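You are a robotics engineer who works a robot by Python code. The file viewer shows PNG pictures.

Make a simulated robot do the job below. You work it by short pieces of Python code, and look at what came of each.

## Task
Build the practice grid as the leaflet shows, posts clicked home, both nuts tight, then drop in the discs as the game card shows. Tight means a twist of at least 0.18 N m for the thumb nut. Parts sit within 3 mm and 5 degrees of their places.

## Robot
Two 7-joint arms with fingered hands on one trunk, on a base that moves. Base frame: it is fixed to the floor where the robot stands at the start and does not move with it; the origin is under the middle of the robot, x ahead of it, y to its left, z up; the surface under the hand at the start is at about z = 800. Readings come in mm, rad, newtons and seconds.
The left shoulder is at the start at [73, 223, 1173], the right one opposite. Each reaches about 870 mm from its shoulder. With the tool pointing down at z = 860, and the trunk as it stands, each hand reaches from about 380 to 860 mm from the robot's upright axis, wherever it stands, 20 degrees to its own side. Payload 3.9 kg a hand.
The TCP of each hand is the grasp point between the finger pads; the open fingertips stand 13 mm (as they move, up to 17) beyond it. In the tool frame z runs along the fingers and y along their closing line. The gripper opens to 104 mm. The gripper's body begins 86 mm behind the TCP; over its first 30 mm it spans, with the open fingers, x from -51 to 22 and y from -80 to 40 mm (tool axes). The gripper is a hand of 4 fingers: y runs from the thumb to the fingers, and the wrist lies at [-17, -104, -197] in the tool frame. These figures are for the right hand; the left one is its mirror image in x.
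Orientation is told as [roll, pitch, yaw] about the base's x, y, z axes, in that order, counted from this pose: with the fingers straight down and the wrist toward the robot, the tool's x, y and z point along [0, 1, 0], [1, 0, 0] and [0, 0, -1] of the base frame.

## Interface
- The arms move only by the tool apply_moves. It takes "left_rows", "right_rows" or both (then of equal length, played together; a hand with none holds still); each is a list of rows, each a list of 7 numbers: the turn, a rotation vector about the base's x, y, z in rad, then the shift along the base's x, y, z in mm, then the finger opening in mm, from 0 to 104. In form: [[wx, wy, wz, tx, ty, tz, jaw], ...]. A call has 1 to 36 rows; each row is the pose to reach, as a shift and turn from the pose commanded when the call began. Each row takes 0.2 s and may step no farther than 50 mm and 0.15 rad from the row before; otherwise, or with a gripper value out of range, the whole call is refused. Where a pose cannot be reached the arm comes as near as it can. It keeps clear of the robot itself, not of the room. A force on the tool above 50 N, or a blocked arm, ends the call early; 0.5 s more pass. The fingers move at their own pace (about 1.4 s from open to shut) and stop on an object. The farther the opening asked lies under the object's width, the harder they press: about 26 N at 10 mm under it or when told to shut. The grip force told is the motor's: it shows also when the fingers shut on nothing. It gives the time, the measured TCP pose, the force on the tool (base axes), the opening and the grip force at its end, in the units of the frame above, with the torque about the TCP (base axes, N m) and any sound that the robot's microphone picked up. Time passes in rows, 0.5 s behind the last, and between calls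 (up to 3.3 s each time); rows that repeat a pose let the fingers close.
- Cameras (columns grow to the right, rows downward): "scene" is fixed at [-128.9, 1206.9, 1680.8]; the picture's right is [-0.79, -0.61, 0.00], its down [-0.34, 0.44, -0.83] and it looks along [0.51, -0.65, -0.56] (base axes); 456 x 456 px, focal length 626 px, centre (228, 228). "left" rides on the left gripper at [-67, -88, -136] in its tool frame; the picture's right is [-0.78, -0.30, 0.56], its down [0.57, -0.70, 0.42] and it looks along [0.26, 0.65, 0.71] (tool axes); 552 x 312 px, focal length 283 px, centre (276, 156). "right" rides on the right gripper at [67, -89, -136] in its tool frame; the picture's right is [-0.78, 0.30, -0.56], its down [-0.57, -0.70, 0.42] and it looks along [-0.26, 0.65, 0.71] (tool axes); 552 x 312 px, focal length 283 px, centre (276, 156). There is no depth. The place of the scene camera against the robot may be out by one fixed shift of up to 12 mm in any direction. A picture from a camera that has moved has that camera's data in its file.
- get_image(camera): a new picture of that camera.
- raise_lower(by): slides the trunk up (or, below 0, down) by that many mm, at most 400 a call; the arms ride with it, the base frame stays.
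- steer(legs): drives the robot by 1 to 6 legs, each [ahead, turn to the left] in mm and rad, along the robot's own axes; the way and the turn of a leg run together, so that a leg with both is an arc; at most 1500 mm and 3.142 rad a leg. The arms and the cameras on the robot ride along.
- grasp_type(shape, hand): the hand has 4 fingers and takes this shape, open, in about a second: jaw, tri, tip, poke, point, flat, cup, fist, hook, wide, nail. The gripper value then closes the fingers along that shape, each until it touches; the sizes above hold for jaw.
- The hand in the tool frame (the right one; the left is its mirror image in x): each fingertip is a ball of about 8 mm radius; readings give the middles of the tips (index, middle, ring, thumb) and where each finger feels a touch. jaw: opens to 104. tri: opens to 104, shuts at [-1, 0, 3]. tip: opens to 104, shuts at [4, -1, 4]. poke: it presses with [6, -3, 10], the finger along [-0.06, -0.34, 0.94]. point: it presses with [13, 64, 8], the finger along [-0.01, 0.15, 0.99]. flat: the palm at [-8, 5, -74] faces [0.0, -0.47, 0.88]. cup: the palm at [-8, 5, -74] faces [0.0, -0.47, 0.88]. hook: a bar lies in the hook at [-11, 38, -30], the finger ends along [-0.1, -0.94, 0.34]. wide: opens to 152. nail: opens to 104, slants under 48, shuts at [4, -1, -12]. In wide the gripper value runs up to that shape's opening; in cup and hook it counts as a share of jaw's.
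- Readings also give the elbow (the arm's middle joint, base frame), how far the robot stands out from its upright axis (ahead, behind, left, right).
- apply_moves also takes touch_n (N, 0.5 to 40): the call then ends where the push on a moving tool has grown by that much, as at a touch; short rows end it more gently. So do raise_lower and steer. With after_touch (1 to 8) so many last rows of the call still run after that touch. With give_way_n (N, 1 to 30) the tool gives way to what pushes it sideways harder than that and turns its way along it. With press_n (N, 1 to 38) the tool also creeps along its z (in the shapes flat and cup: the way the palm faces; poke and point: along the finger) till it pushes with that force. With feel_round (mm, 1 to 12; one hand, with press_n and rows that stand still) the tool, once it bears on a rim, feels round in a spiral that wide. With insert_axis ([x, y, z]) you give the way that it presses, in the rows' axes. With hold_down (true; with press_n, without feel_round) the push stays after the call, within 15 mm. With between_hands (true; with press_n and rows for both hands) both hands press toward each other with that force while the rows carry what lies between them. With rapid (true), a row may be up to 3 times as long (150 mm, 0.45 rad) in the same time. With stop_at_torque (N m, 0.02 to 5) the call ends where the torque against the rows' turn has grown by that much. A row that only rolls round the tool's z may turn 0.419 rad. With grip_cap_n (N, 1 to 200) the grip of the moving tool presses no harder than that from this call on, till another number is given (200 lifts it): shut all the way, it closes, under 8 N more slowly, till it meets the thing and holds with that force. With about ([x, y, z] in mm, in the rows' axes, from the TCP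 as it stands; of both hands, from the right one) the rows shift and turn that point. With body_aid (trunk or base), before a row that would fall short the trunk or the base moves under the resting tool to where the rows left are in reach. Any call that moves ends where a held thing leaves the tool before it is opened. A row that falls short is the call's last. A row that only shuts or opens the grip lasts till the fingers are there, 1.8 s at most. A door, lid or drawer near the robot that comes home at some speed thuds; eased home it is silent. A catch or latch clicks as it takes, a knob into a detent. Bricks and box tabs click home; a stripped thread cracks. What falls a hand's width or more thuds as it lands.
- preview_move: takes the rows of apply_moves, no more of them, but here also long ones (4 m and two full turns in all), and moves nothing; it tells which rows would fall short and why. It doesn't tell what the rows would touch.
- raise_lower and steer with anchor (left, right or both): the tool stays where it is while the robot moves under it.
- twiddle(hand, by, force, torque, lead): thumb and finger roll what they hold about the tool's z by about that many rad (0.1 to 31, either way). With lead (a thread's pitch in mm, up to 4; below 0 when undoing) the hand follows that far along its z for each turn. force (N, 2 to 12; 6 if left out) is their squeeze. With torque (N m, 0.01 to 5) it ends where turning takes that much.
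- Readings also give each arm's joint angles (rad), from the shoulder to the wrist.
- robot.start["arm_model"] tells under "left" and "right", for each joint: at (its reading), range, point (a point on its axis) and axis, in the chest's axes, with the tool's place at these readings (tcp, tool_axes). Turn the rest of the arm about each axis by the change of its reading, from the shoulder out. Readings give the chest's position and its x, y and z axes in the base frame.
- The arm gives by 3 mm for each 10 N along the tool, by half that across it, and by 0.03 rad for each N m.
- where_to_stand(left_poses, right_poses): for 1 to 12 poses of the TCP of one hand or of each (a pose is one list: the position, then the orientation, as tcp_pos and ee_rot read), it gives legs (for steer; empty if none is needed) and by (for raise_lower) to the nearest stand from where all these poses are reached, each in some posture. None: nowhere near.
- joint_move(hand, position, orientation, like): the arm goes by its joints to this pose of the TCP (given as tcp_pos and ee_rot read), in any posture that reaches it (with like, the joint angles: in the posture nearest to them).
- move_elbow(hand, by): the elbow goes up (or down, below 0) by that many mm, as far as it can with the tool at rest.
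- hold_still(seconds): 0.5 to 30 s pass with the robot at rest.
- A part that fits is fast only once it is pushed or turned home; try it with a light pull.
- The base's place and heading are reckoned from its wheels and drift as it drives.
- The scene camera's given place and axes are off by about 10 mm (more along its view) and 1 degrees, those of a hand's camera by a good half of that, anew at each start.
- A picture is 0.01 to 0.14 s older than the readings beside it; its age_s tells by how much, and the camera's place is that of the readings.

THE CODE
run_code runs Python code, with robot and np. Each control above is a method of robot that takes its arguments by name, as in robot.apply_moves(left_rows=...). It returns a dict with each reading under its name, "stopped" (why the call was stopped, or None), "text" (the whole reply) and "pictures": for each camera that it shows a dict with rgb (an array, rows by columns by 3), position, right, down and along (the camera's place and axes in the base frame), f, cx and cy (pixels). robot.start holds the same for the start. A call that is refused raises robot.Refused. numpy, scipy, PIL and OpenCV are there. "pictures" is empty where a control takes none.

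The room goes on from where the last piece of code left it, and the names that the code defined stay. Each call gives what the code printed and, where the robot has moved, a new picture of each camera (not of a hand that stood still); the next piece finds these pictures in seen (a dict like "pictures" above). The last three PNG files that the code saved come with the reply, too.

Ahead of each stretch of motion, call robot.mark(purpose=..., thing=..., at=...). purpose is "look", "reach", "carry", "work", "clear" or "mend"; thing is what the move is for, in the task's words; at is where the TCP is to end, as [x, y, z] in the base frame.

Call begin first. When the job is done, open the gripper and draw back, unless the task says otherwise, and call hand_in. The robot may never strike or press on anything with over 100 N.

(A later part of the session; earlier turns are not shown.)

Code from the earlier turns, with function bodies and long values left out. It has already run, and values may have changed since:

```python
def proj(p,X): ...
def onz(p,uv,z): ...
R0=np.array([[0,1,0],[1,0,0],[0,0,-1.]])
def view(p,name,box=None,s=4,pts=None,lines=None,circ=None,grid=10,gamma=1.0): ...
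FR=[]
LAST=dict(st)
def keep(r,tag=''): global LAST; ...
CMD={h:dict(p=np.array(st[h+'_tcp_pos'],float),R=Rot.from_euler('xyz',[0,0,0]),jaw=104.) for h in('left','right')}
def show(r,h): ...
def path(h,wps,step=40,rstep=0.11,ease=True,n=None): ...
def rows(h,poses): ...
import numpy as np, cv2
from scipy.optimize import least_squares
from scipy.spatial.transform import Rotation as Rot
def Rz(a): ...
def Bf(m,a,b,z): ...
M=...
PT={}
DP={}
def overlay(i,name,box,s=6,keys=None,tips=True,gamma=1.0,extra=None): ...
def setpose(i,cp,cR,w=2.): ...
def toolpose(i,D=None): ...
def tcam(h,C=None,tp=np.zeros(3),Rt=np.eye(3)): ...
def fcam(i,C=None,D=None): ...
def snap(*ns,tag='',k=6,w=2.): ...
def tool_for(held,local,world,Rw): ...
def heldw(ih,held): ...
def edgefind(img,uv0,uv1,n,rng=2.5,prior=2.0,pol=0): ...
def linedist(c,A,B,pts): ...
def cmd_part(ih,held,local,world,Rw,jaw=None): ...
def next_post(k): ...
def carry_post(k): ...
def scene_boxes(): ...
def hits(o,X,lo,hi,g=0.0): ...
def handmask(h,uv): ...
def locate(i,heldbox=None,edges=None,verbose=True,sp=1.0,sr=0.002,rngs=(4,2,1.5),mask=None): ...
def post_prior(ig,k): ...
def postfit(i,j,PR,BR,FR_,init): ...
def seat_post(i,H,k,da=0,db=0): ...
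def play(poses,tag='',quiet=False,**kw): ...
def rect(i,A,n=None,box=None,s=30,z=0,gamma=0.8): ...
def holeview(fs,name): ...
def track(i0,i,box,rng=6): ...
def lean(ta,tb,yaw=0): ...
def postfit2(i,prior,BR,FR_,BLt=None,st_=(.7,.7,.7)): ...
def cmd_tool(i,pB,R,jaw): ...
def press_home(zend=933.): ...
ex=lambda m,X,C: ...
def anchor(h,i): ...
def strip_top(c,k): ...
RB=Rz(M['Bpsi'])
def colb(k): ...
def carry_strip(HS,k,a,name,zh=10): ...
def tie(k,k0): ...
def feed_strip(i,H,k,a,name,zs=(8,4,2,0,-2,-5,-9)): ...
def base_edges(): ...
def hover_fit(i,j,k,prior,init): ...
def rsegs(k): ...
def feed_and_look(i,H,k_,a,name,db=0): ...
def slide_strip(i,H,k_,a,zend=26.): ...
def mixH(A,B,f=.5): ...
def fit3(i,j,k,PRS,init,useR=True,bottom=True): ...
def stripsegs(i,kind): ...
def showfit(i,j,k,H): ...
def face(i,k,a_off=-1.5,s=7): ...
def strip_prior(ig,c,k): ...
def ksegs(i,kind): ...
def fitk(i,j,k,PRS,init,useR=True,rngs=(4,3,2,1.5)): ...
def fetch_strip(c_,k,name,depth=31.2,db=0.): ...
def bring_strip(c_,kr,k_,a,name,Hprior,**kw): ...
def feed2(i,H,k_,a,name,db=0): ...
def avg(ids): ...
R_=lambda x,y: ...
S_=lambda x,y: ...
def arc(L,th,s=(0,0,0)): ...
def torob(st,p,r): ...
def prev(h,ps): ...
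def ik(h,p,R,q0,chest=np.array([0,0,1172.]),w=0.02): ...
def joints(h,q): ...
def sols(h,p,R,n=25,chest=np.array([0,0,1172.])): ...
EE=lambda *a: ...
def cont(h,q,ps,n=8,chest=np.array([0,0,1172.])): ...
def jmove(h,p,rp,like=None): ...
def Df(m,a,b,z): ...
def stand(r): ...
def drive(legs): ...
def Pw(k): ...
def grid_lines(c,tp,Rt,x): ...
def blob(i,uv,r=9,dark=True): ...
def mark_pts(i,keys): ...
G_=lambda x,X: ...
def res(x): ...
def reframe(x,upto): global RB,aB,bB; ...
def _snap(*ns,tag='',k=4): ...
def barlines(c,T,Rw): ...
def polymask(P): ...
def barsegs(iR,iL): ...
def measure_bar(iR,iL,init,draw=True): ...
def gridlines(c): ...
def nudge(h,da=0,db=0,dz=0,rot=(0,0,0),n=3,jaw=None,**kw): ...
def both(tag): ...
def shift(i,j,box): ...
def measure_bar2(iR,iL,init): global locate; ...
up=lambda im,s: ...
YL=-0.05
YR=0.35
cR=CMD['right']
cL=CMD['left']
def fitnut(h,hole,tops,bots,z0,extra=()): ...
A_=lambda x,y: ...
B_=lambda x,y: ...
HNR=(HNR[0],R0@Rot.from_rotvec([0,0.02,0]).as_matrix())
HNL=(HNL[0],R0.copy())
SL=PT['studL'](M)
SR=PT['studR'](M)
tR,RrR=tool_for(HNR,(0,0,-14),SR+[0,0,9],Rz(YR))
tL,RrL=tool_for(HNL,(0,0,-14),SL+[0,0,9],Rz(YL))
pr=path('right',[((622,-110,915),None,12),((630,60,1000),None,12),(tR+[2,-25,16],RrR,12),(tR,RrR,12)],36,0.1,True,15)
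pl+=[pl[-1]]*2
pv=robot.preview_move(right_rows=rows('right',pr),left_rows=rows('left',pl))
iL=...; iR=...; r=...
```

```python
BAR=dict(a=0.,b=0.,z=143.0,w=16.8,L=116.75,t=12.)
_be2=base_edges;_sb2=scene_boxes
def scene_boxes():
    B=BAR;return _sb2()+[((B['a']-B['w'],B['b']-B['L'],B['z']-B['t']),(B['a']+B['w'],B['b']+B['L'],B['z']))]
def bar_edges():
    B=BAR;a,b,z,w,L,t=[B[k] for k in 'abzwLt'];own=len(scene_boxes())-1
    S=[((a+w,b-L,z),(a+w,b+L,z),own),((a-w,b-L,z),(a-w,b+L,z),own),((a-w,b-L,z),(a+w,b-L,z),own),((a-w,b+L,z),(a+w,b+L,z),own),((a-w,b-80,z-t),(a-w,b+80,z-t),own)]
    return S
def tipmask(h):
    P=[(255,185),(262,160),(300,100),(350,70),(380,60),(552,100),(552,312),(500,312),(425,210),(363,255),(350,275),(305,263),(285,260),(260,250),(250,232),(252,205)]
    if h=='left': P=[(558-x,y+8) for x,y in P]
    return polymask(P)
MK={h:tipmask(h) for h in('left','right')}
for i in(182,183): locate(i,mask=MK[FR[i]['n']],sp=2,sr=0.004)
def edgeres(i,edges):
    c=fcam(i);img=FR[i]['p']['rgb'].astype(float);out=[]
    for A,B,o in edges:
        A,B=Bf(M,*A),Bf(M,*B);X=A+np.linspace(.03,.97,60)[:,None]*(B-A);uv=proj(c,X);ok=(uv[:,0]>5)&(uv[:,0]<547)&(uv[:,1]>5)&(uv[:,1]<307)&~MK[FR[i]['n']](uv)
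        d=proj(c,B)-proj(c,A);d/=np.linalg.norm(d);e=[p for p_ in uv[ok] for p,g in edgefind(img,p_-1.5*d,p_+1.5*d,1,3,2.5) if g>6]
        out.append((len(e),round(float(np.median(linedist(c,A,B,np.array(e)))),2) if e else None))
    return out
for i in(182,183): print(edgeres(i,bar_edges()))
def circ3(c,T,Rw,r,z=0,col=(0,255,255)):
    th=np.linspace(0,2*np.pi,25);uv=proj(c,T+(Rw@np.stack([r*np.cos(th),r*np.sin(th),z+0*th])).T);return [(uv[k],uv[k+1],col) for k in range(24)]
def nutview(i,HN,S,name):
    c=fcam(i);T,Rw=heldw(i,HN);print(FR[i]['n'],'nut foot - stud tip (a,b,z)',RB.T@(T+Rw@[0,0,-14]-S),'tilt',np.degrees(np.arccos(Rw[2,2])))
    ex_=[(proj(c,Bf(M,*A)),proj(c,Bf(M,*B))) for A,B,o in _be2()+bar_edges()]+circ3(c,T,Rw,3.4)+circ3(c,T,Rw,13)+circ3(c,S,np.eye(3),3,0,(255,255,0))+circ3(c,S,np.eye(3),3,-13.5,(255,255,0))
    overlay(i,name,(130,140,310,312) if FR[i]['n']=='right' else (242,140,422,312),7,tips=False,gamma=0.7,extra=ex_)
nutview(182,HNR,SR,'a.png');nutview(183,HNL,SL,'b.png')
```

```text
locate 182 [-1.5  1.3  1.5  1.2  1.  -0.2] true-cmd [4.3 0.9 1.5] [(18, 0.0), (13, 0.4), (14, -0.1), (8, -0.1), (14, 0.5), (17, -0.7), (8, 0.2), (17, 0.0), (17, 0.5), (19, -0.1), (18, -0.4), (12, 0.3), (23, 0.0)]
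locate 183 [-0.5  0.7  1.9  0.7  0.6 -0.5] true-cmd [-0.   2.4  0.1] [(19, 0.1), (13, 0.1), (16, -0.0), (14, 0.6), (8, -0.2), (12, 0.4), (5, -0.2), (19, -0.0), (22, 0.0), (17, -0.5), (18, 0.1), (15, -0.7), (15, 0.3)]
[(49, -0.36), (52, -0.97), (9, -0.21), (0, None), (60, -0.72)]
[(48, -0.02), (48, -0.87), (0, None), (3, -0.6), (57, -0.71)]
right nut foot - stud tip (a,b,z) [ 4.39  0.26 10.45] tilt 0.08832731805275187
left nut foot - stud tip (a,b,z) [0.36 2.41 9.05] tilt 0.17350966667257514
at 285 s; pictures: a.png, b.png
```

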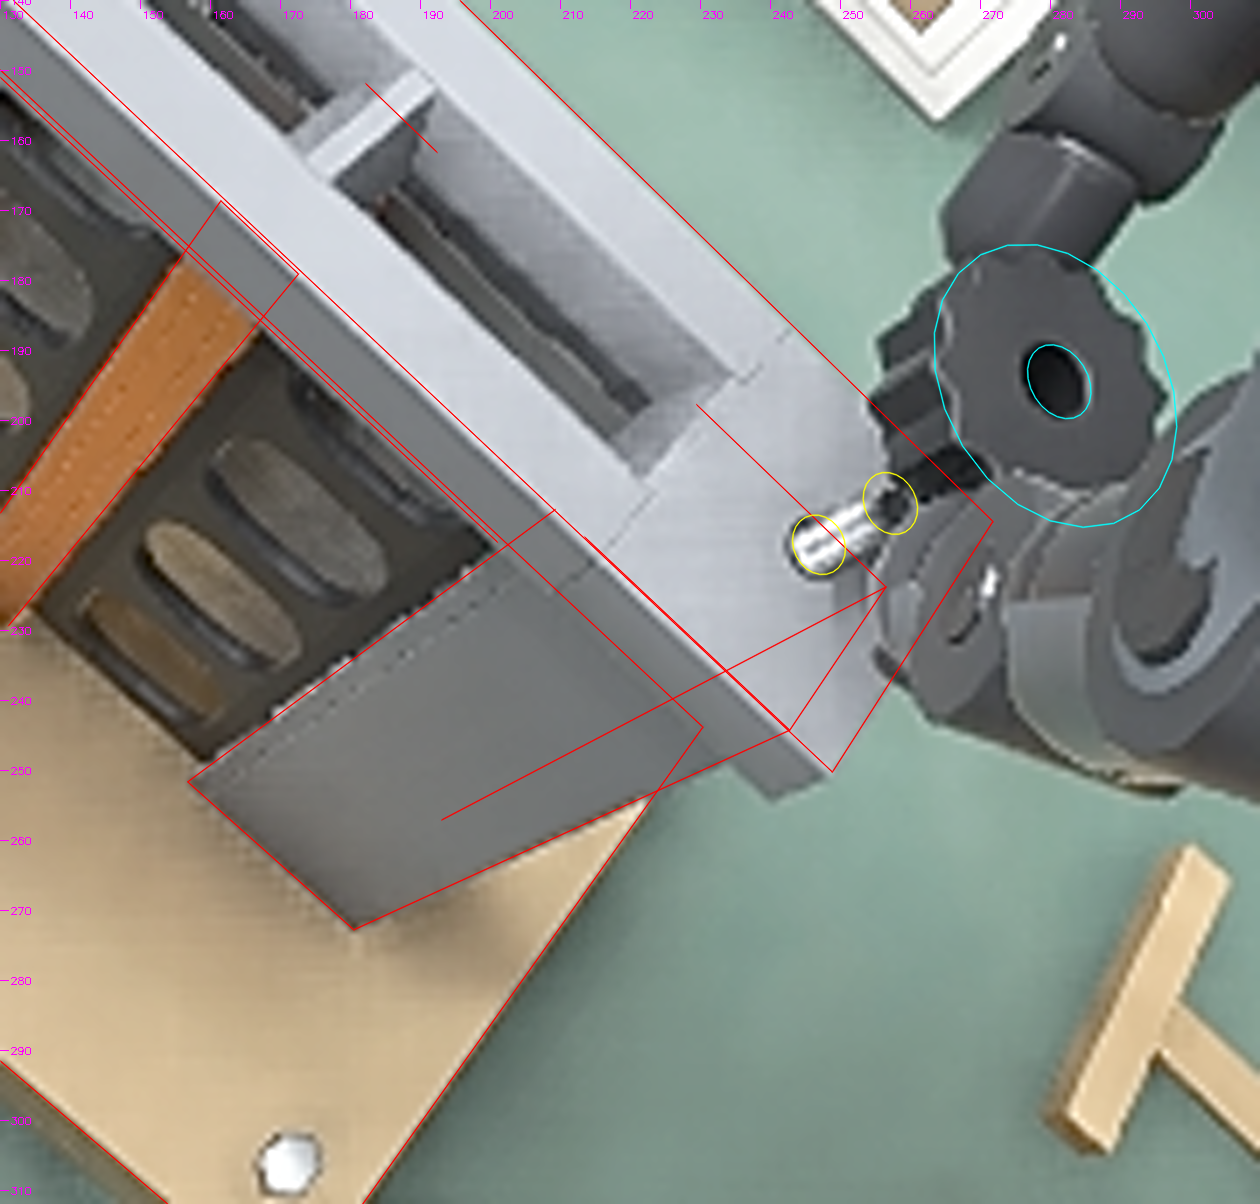

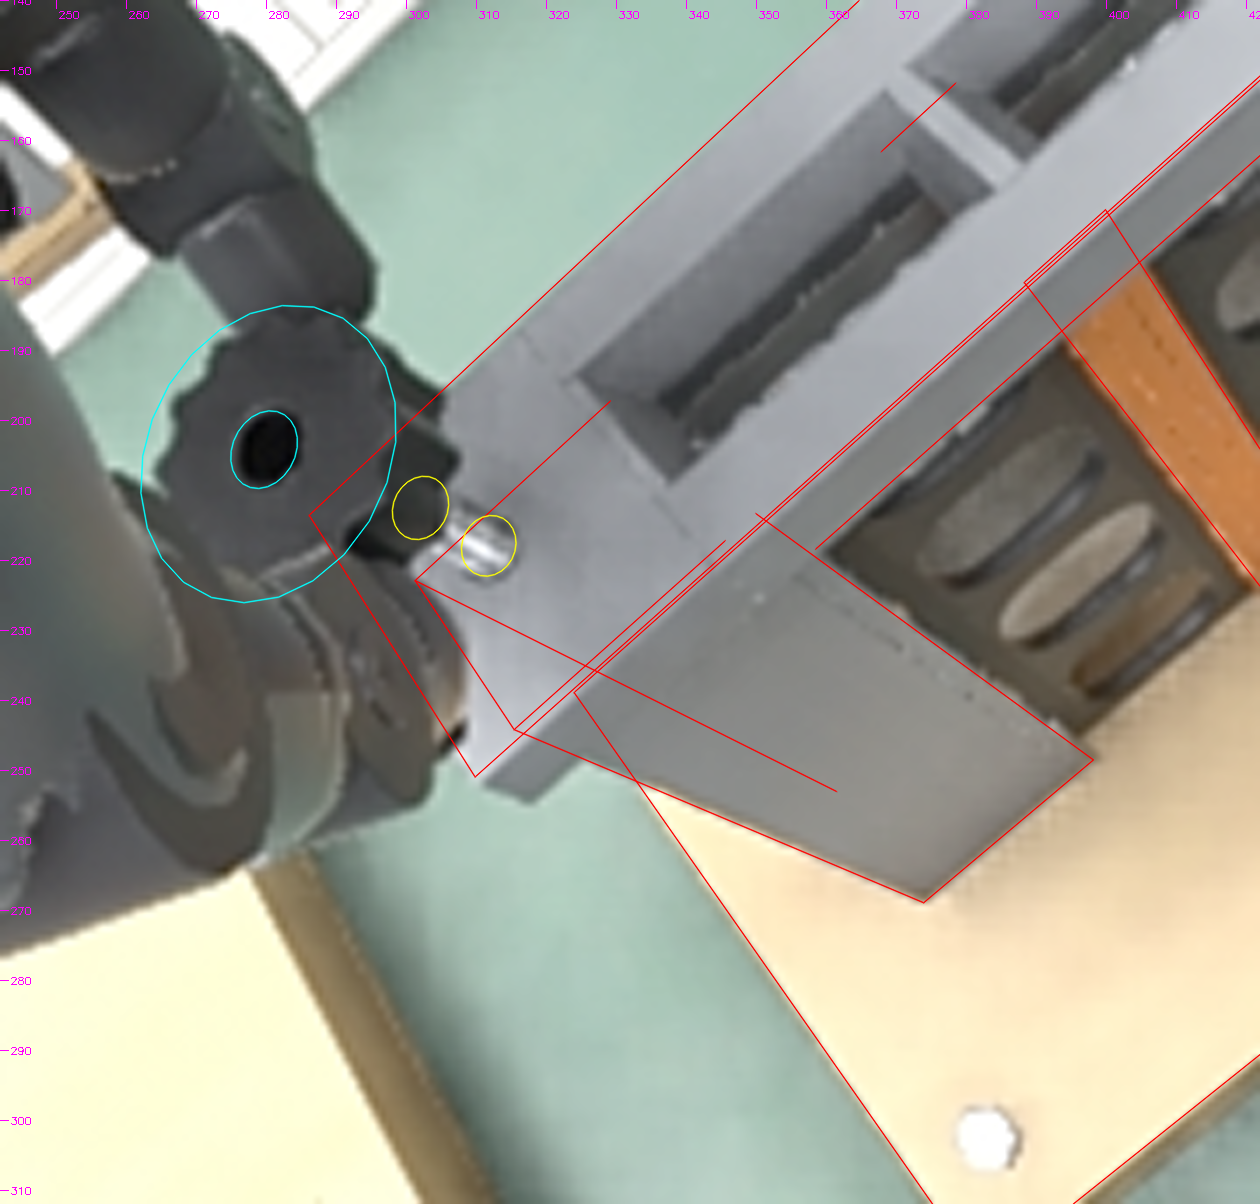

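```python
BAR.update(a=-0.3,z=142.6,w=17.1)
def base_edges(): return _be2()+bar_edges()
def nutmeas(i,HN,S,draw=None):
    h=FR[i]['n'];locate(i,mask=MK[h],sp=2,sr=0.004,verbose=False)
    ct=tcam(h);u=blob(i,proj(ct,HN[0]),8)[0]
    if np.all(np.isfinite(u)) and np.linalg.norm(u-proj(ct,HN[0]))<4: HN=(onz(ct,u,HN[0][2]),HN[1])
    T,Rw=heldw(i,HN);d=RB.T@(T+Rw@[0,0,-14]-S);print(h,'in hand',HN[0],'foot-tip',d,'true-cmd',toolpose(i)[0]-FR[i]['cmd'][0])
    if draw: nutview(i,HN,S,draw)
    return HN,d
HNR,dR=nutmeas(182,HNR,SR);HNL,dL=nutmeas(183,HNL,SL)
ps={}
for h,d,k in(('right',dR,0.8),('left',dL,0.9)):
    ps[h]=path(h,[(CMD[h]['p']+RB@np.array([-k*d[0],-k*d[1],2.5-d[2]]),None,12)],5,0.1,True,3)
r=play(ps,quiet=True);print(r['stopped'],r['right_force'],r['left_force'])
iR,iL=snap('right','left',tag='nuts near',w=0.3)
HNR,dR=nutmeas(iR,HNR,SR,'a.png');HNL,dL=nutmeas(iL,HNL,SL,'b.png')
```

```text
right in hand [ 3.28 -1.31 -1.16] foot-tip [ 3.8   0.74 10.41] true-cmd [4.14 0.77 1.42]
left in hand [-3.52 -0.7  -1.86] foot-tip [-0.09  1.82  8.8 ] true-cmd [-0.09  2.38 -0.2 ]
None [0.1, -0.5, -0.2] [0.0, -0.9, 0.2]
frames {'right': 185, 'left': 186}
right in hand [ 3.28 -1.32 -1.16] foot-tip [ 0.68 -1.4   1.74] true-cmd [ 4.26 -0.81  0.66]
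right nut foot - stud tip (a,b,z) [ 0.68 -1.4   1.74] tilt 0.2748848109395721
left in hand [-2.87 -0.36 -1.86] foot-tip [0.   0.42 2.16] true-cmd [-0.48  1.98 -0.54]
left nut foot - stud tip (a,b,z) [0.   0.42 2.16] tilt 0.18728814133177857
at 286 s; pictures: scene, right, left, a.png, b.png
```

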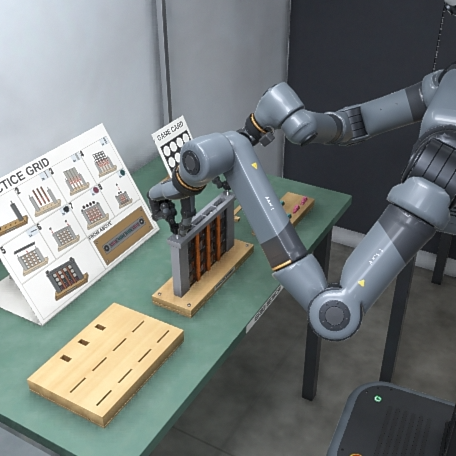

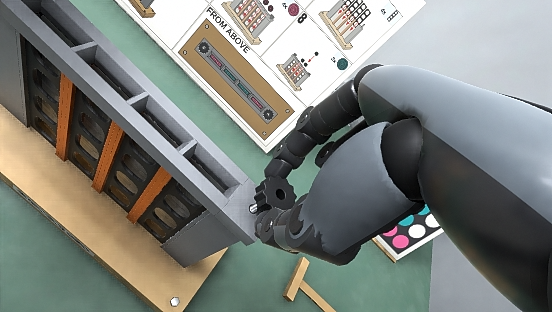

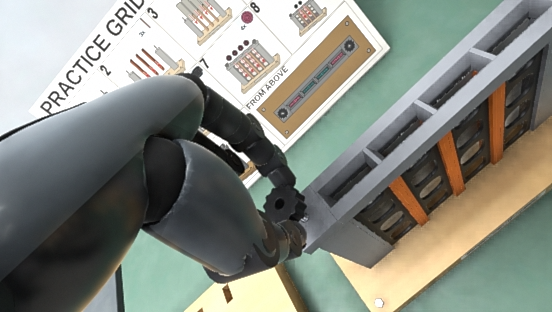

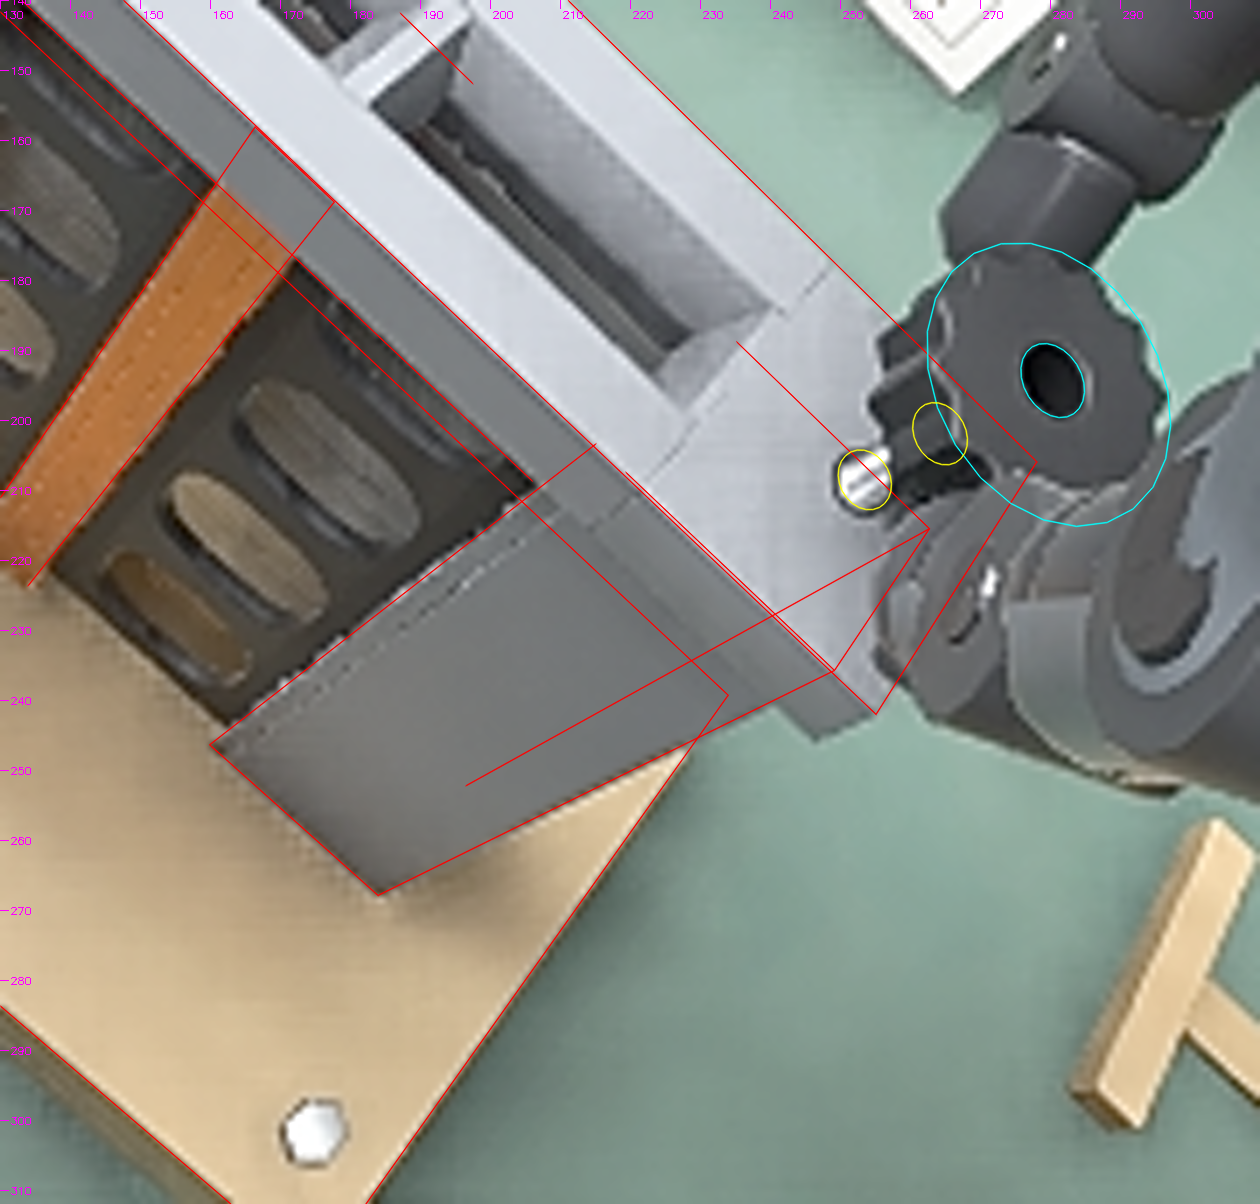

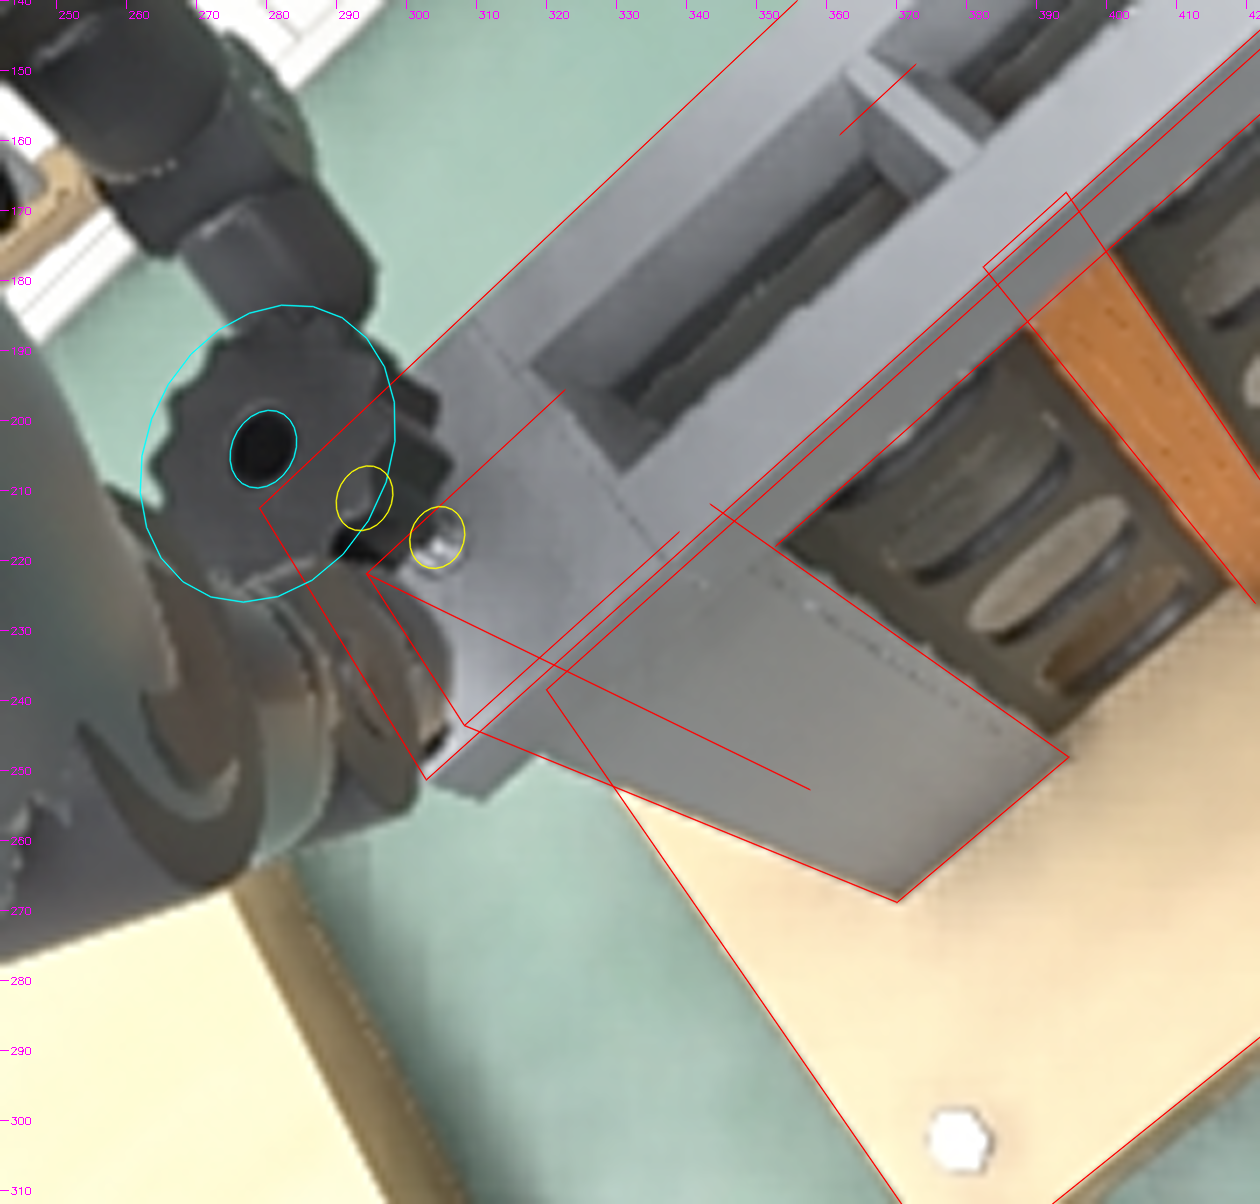

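```python
robot.mark(purpose='work',thing='left thumb nut',at=[float(x) for x in CMD['left']['p']-[0,0,5]])
r=nudge('left',0,-0.2,-7,n=6,touch_n=2.5)
iL=snap('left',tag='nut L on stud',w=0.3)
HNL,dL=nutmeas(iL,HNL,SL,'b.png')
```

```text
{'t': 286.9, 'stopped': None, 'left_tcp_pos': [592.0, 433.6, 986.3], 'left_ee_rot': [0.001, -0.004, -0.055], 'left_force': [-0.3, -0.1, 0.2], 'left_torque': [-0.01, -0.02, -0.02], 'left_opening': 23.3, 'left_gripper_force': 8.9, 'left_fingertips': [[-8.2, 16.8, 4.0], [11.6, -1.6, -57.3], [30.1, -4.0, -64.7], [-1.0, -17.5, 2.1]], 'left_touch': [[-7.8, 12.7, 3.8], None, None, [-1.4, -11.7, 2.1]], 'left_elbow': [224.0, 422.5, 951.4]}
left joints allow a turn about the tool's z of: [3.491, -1.047]
cmd [591.74 433.2  986.61]
frames {'left': 187}
left in hand [-2.76 -0.32 -1.86] foot-tip [ 0.2  -0.73 -4.24] true-cmd [-0.2   0.95  0.06]
left nut foot - stud tip (a,b,z) [ 0.2  -0.73 -4.24] tilt 0.24044705554502638
at 287 s; pictures: scene, left, b.png
```

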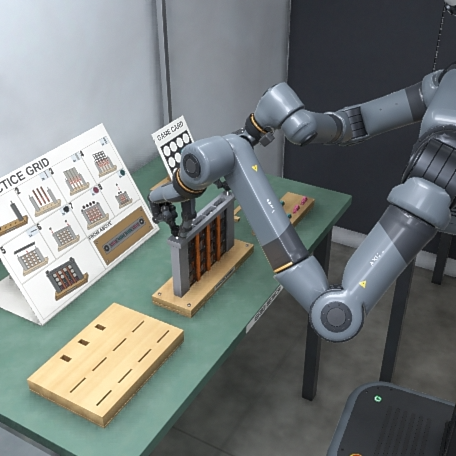

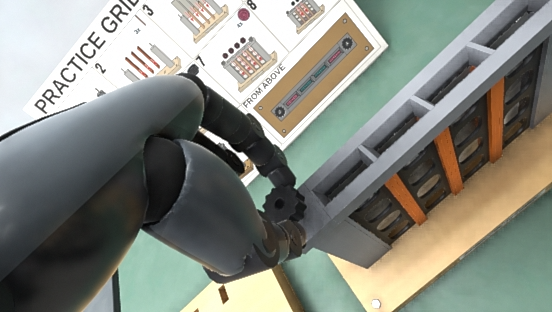

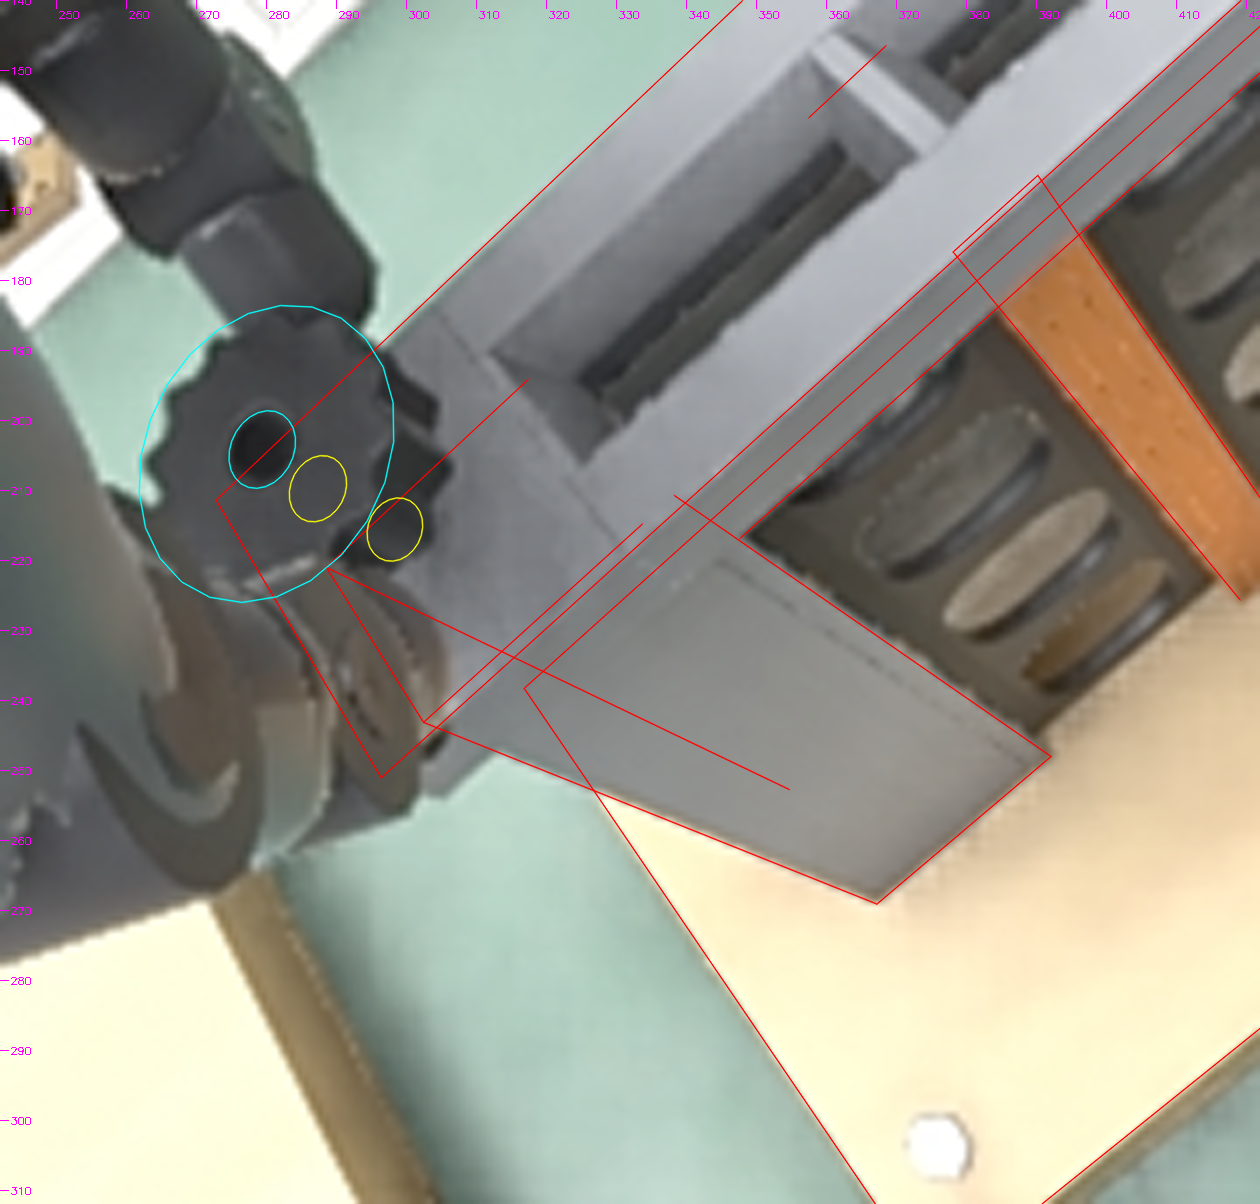

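```python
r=nudge('left',-0.1,0.4,-9,n=7,touch_n=2.5)
iL=snap('left',tag='nut L on thread',w=0.3)
HNL,dL=nutmeas(iL,HNL,SL,'b.png')
robot.mark(purpose='work',thing='right thumb nut',at=[float(x) for x in CMD['right']['p']-[0,0,8]])
c=CMD['right'];d=RB@np.array([-0.6,1.3,0])
r=play({'right':[(c['p']+d+[0,0,-z],c['R'],12) for z in(0,0.7,1.8,3,4.5,6,7.5,9,10.5,12)]},touch_n=2.5)
iR=snap('right',tag='nut R on thread',w=0.3)
HNR,dR=nutmeas(iR,HNR,SR,'a.png')
```

```text
{'t': 288.5, 'stopped': "stopped in row 5 (left hand): the force on the tool changed by as much as was asked; the commanded pose now lies on the row's line, as far along as the tool got", 'left_tcp_pos': [590.9, 433.3, 982.0], 'left_ee_rot': [0.001, -0.004, -0.055], 'left_force': [0.3, -0.2, 2.1], 'left_torque': [-0.02, 0.01, -0.03], 'left_opening': 23.5, 'left_gripper_force': 8.4, 'left_fingertips': [[-8.2, 16.8, 4.0], [11.6, -1.6, -57.3], [30.1, -4.0, -64.7], [1.2, -18.1, 1.6]], 'left_touch': [[-8.5, 12.7, 4.0], None, None, [-1.6, -11.9, 1.6]], 'left_elbow': [223.8, 421.9, 948.5]}
left joints allow a turn about the tool's z of: [3.491, -1.047] | stopped in row 5 (left hand): the force on the tool changed by as much as was asked; the commanded pose now lies on the row's line, as far along as the tool got
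cmd [591.66 433.39 981.99]
frames {'left': 188}
left in hand [-2.35 -0.08 -1.86] foot-tip [-0.03  0.19 -8.27] true-cmd [-0.76  1.26  0.65]
left nut foot - stud tip (a,b,z) [-0.03  0.19 -8.27] tilt 0.2790178034610209
{'t': 291.3, 'stopped': "stopped in row 10 (right hand): the force on the tool changed by as much as was asked; the commanded pose now lies on the row's line, as far along as the tool got", 'right_tcp_pos': [618.8, 225.9, 982.2], 'right_ee_rot': [0.0, -0.024, 0.355], 'right_force': [0.5, -1.5, 1.4], 'right_torque': [-0.04, 0.0, -0.05], 'right_opening': 24.2, 'right_gripper_force': 9.0, 'right_fingertips': [[7.4, 17.5, 3.3], [-10.9, -1.9, -57.5], [-30.6, -5.0, -65.1], [-1.7, -17.6, 2.7]], 'right_touch': [[6.8, 12.1, 2.9], None, None, [1.0, -12.5, 2.4]], 'right_elbow': [509.2, -146.4, 1028.7]}
right joints allow a turn about the tool's z of: [1.745, -3.491] | stopped in row 10 (right hand): the force on the tool changed by as much as was asked; the commanded pose now lies on the row's line, as far along as the tool got
cmd [617.38 226.37 982.2 ]
frames {'right': 189}
right in hand [ 2.41 -0.86 -1.16] foot-tip [ 0.54 -0.48 -8.99] true-cmd [ 4.05 -0.45  0.44]
right nut foot - stud tip (a,b,z) [ 0.54 -0.48 -8.99] tilt 0.22562962129736922
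at 291 s; pictures: scene, right, left, b.png, a.png
```

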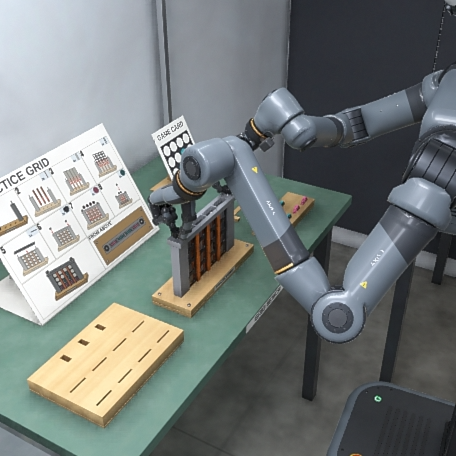

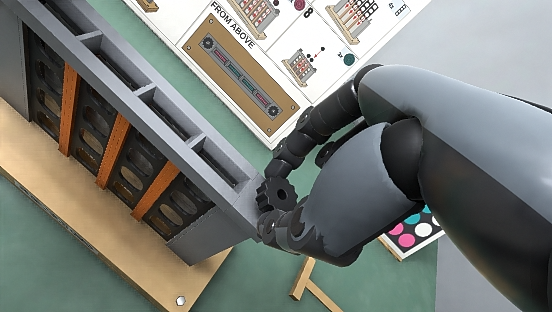

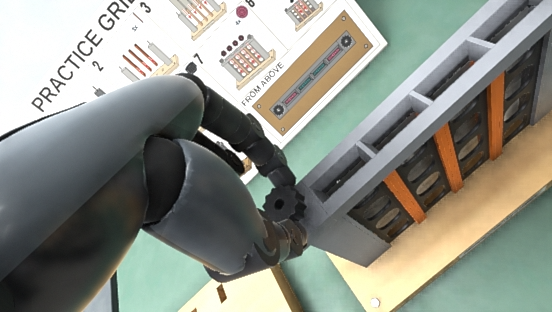

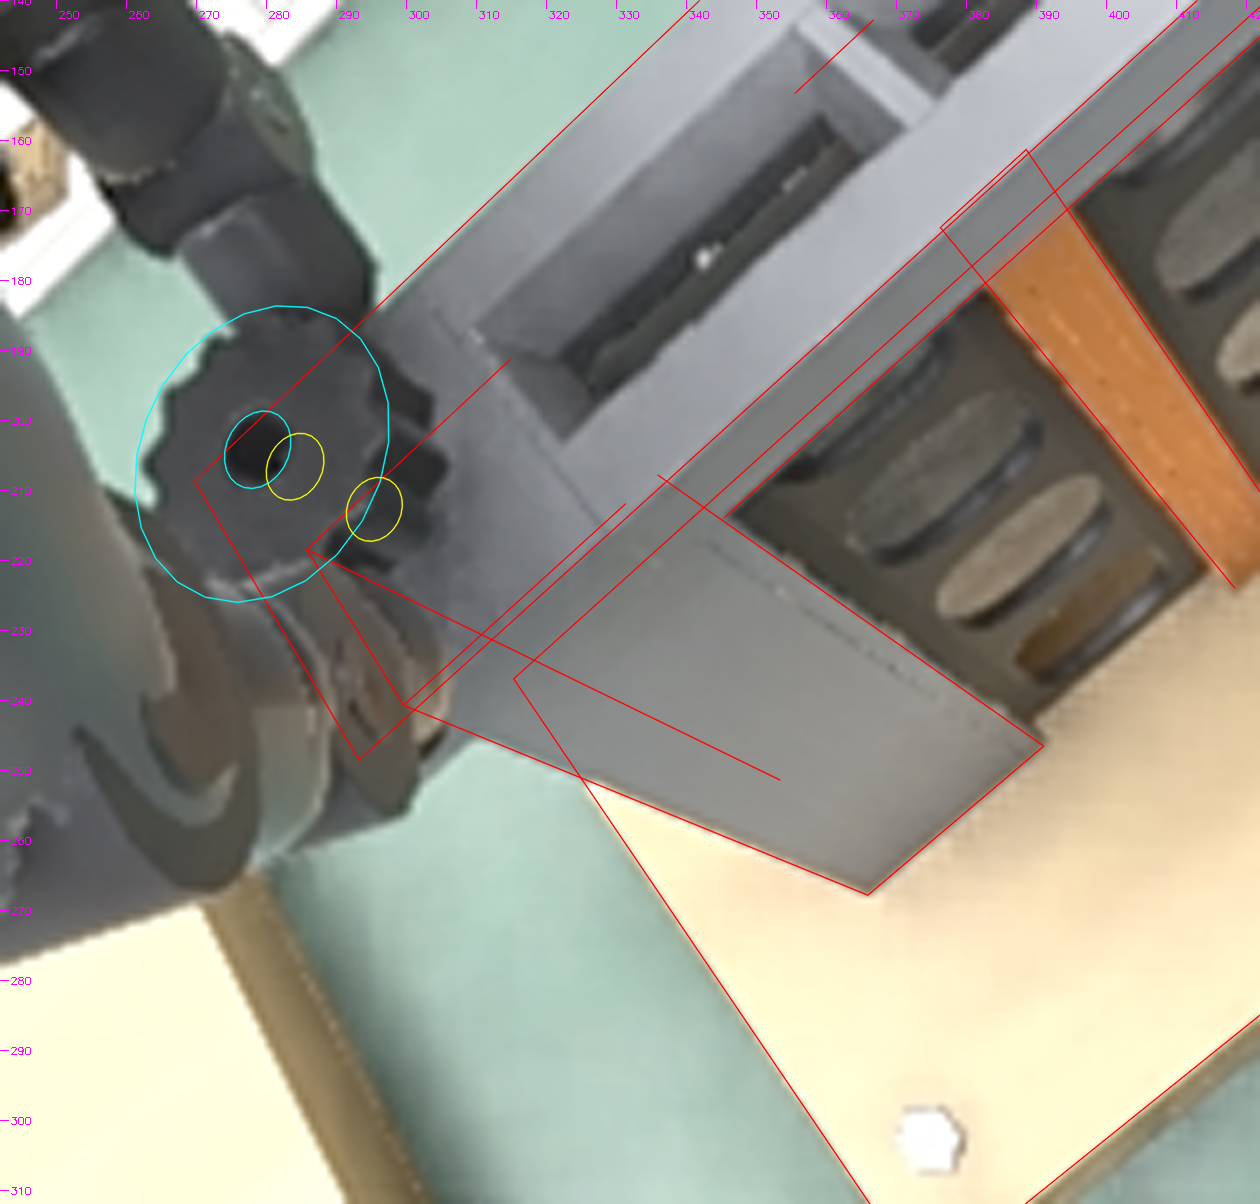

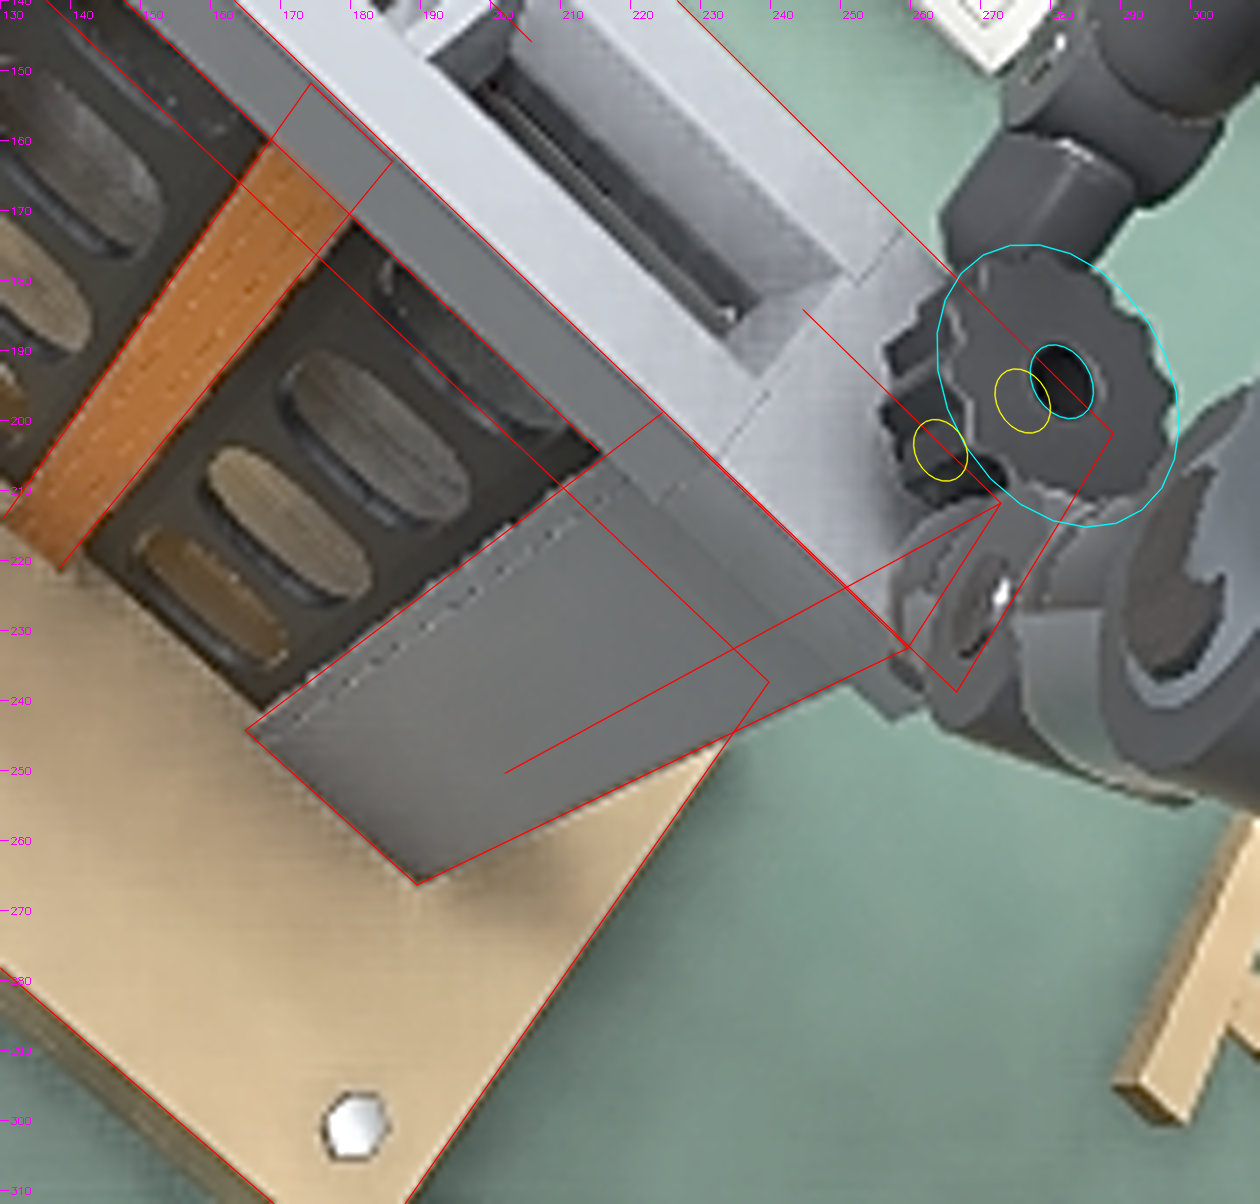

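```python
def twid(h,**kw):
    z0=LAST[h+'_tcp_pos'][2];r=robot.twiddle(hand=h,**kw);keep(r);show(r,h)
    CMD[h]['p']=CMD[h]['p']+[0,0,r[h+'_tcp_pos'][2]-z0];CMD[h]['jaw']=r[h+'_opening'];return r
robot.mark(purpose='work',thing='left thumb nut',at=[float(x) for x in CMD['left']['p']-[0,0,5]])
r=twid('left',by=31,lead=1.0,torque=0.25,force=6)
iL=snap('left',tag='nut L twiddled',w=0.3)
locate(iL,mask=MK['left'],sp=2,sr=0.004,verbose=False)
def nutheight(i,S,name):
    c=fcam(i);ex_=[]
    for z,col in((14,(255,0,0)),(16,(255,255,0)),(19,(0,255,255))):
        T=np.array([S[0],S[1],M['Bz']+BAR['z']+z]);ex_+=circ3(c,T,np.eye(3),3.4,0,col)
    overlay(i,name,(235,160,325,250),12,tips=False,gamma=0.6,extra=ex_)
nutheight(iL,SL,'b.png')
```

```text
{'t': 317.8, 'stopped': 'the grip shut on nothing', 'left_tcp_pos': [597.8, 442.6, 982.3], 'left_ee_rot': [0.001, 0.009, 2.78], 'left_force': [2.7, 0.8, 0.0], 'left_mean force': [3.54, 0.4, -0.05], 'left_torque': [0.0, 0.01, 0.05], 'left_opening': 3.6, 'left_gripper_force': 6.2, 'left_fingertips': [[-7.9, 0.1, 2.4], [11.0, -3.0, -57.3], [30.3, -4.8, -63.4], [0.2, -12.9, 2.7]], 'left_touch': [None, None, None, [1.9, -7.3, 1.8]], 'left_elbow': [348.9, 467.7, 1247.0]}
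fingers rolled: 3.508 | strokes: 4 | stopped: the grip shut on nothing
frames {'left': 190}
at 318 s; pictures: scene, left, b.png
```

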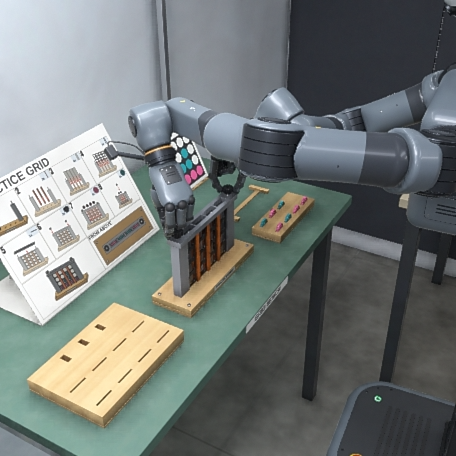

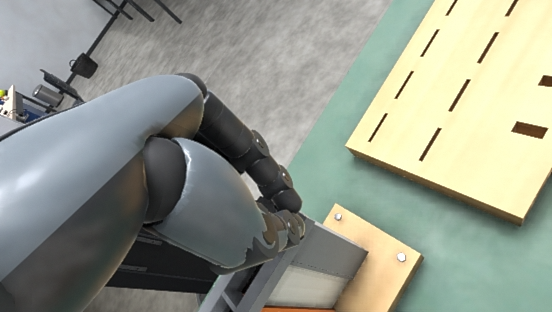

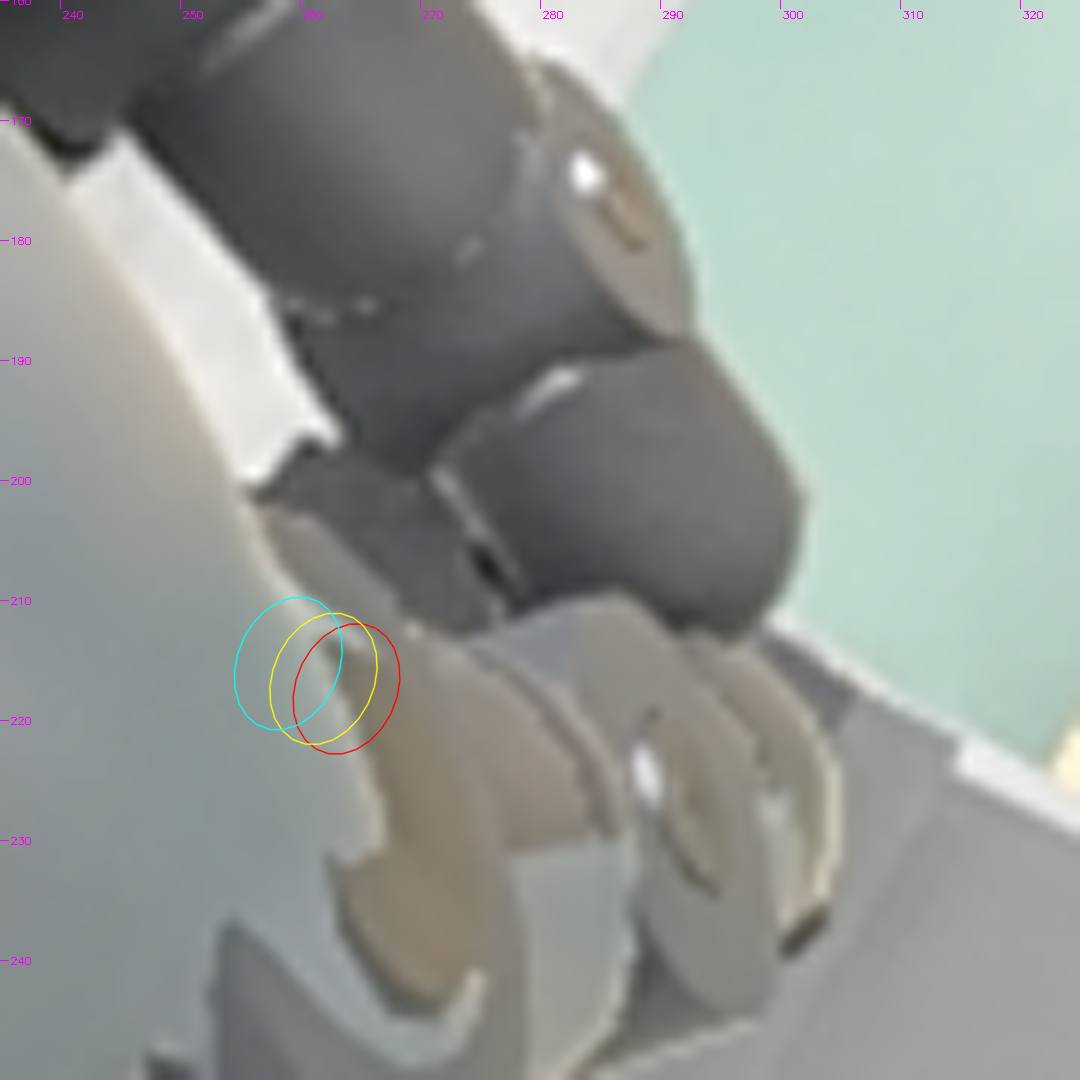

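```python
print(r['text'])
print(FR[188]['r']['left_joint angles'])
CMD['left']=dict(p=np.array(r['left_tcp_pos']),R=EE(*r['left_ee_rot']),jaw=3.6)
setpose(190,CMD['left']['p'],CMD['left']['R'],0.3);DP[190]=np.zeros(6)
iS,iR=snap('scene','right',tag='after twiddle')
view(FR[iS]['p'],'a.png',(150,170,260,260),12,gamma=0.7)
overlay(190,'b.png',(200,150,440,312),6,tips=True,gamma=0.7,extra=[(proj(fcam(190),Bf(M,*A)),proj(fcam(190),Bf(M,*B))) for A,B,o in base_edges()]+circ3(fcam(190),SL+[0,0,5.5],np.eye(3),13))
overlay(iR,'c.png',(130,140,310,312),7,tips=False,gamma=0.7)
```

```text
t: 317.8
left_tcp_pos: [597.8, 442.6, 982.3]
left_ee_rot: [0.001, 0.009, 2.78]
left_force: [2.7, 0.8, 0.0]
left_mean force: [3.54, 0.4, -0.05]
left_torque: [0.0, 0.01, 0.05]
left_opening: 3.6
left_gripper_force: 6.2
left_shape: tip
left_fingertips: [[-7.9, 0.1, 2.4], [11.0, -3.0, -57.3], [30.3, -4.8, -63.4], [0.2, -12.9, 2.7]]
left_touch: [-, -, -, [1.9, -7.3, 1.8]]
left_joint angles: [1.588, 1.075, -1.587, 1.51, 1.885, -2.0, -3.016]
left_elbow: [348.9, 467.7, 1247.0]
right_tcp_pos: [621.3, 224.4, 981.4]
right_ee_rot: [0.0, -0.024, 0.355]
right_force: [-1.0, -0.1, 0.6]
right_mean force: [-1.32, -0.25, 0.86]
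right_torque: [0.05, 0.05, 0.0]
right_opening: 24.1
right_gripper_force: 8.8
right_shape: tip
right_fingertips: [[7.9, 17.1, 2.9], [-10.9, -1.9, -57.5], [-30.6, -5.0, -65.1], [0.1, -18.1, 2.3]]
right_touch: [[6.9, 11.8, 3.4], -, -, [0.8, -12.2, 2.3]]
right_joint angles: [0.967, 0.304, -0.967, 1.908, 0.398, -1.77, 1.211]
right_elbow: [511.4, -142.5, 1027.8]
trunk travel left (down, up): [-624.0, 316.0]
robot x, y, heading: [127.1, 15.4, 0.233]
stands out: [697.0, 240.0, 467.0, 309.0]
chest position: [129.3, 13.4, 1170.3]
chest axes: [[0.9731, 0.2303, -0.0004], [-0.2303, 0.9731, -0.0001], [0.0004, 0.0002, 1.0]]
fingers rolled: 3.508
strokes: 4
stopped: the grip shut on nothing
[0.295, 0.574, 0.096, 2.135, 0.71, -1.707, 0.093]
frames {'scene': 191, 'right': 192}
at 318 s; pictures: a.png, b.png, c.png
```

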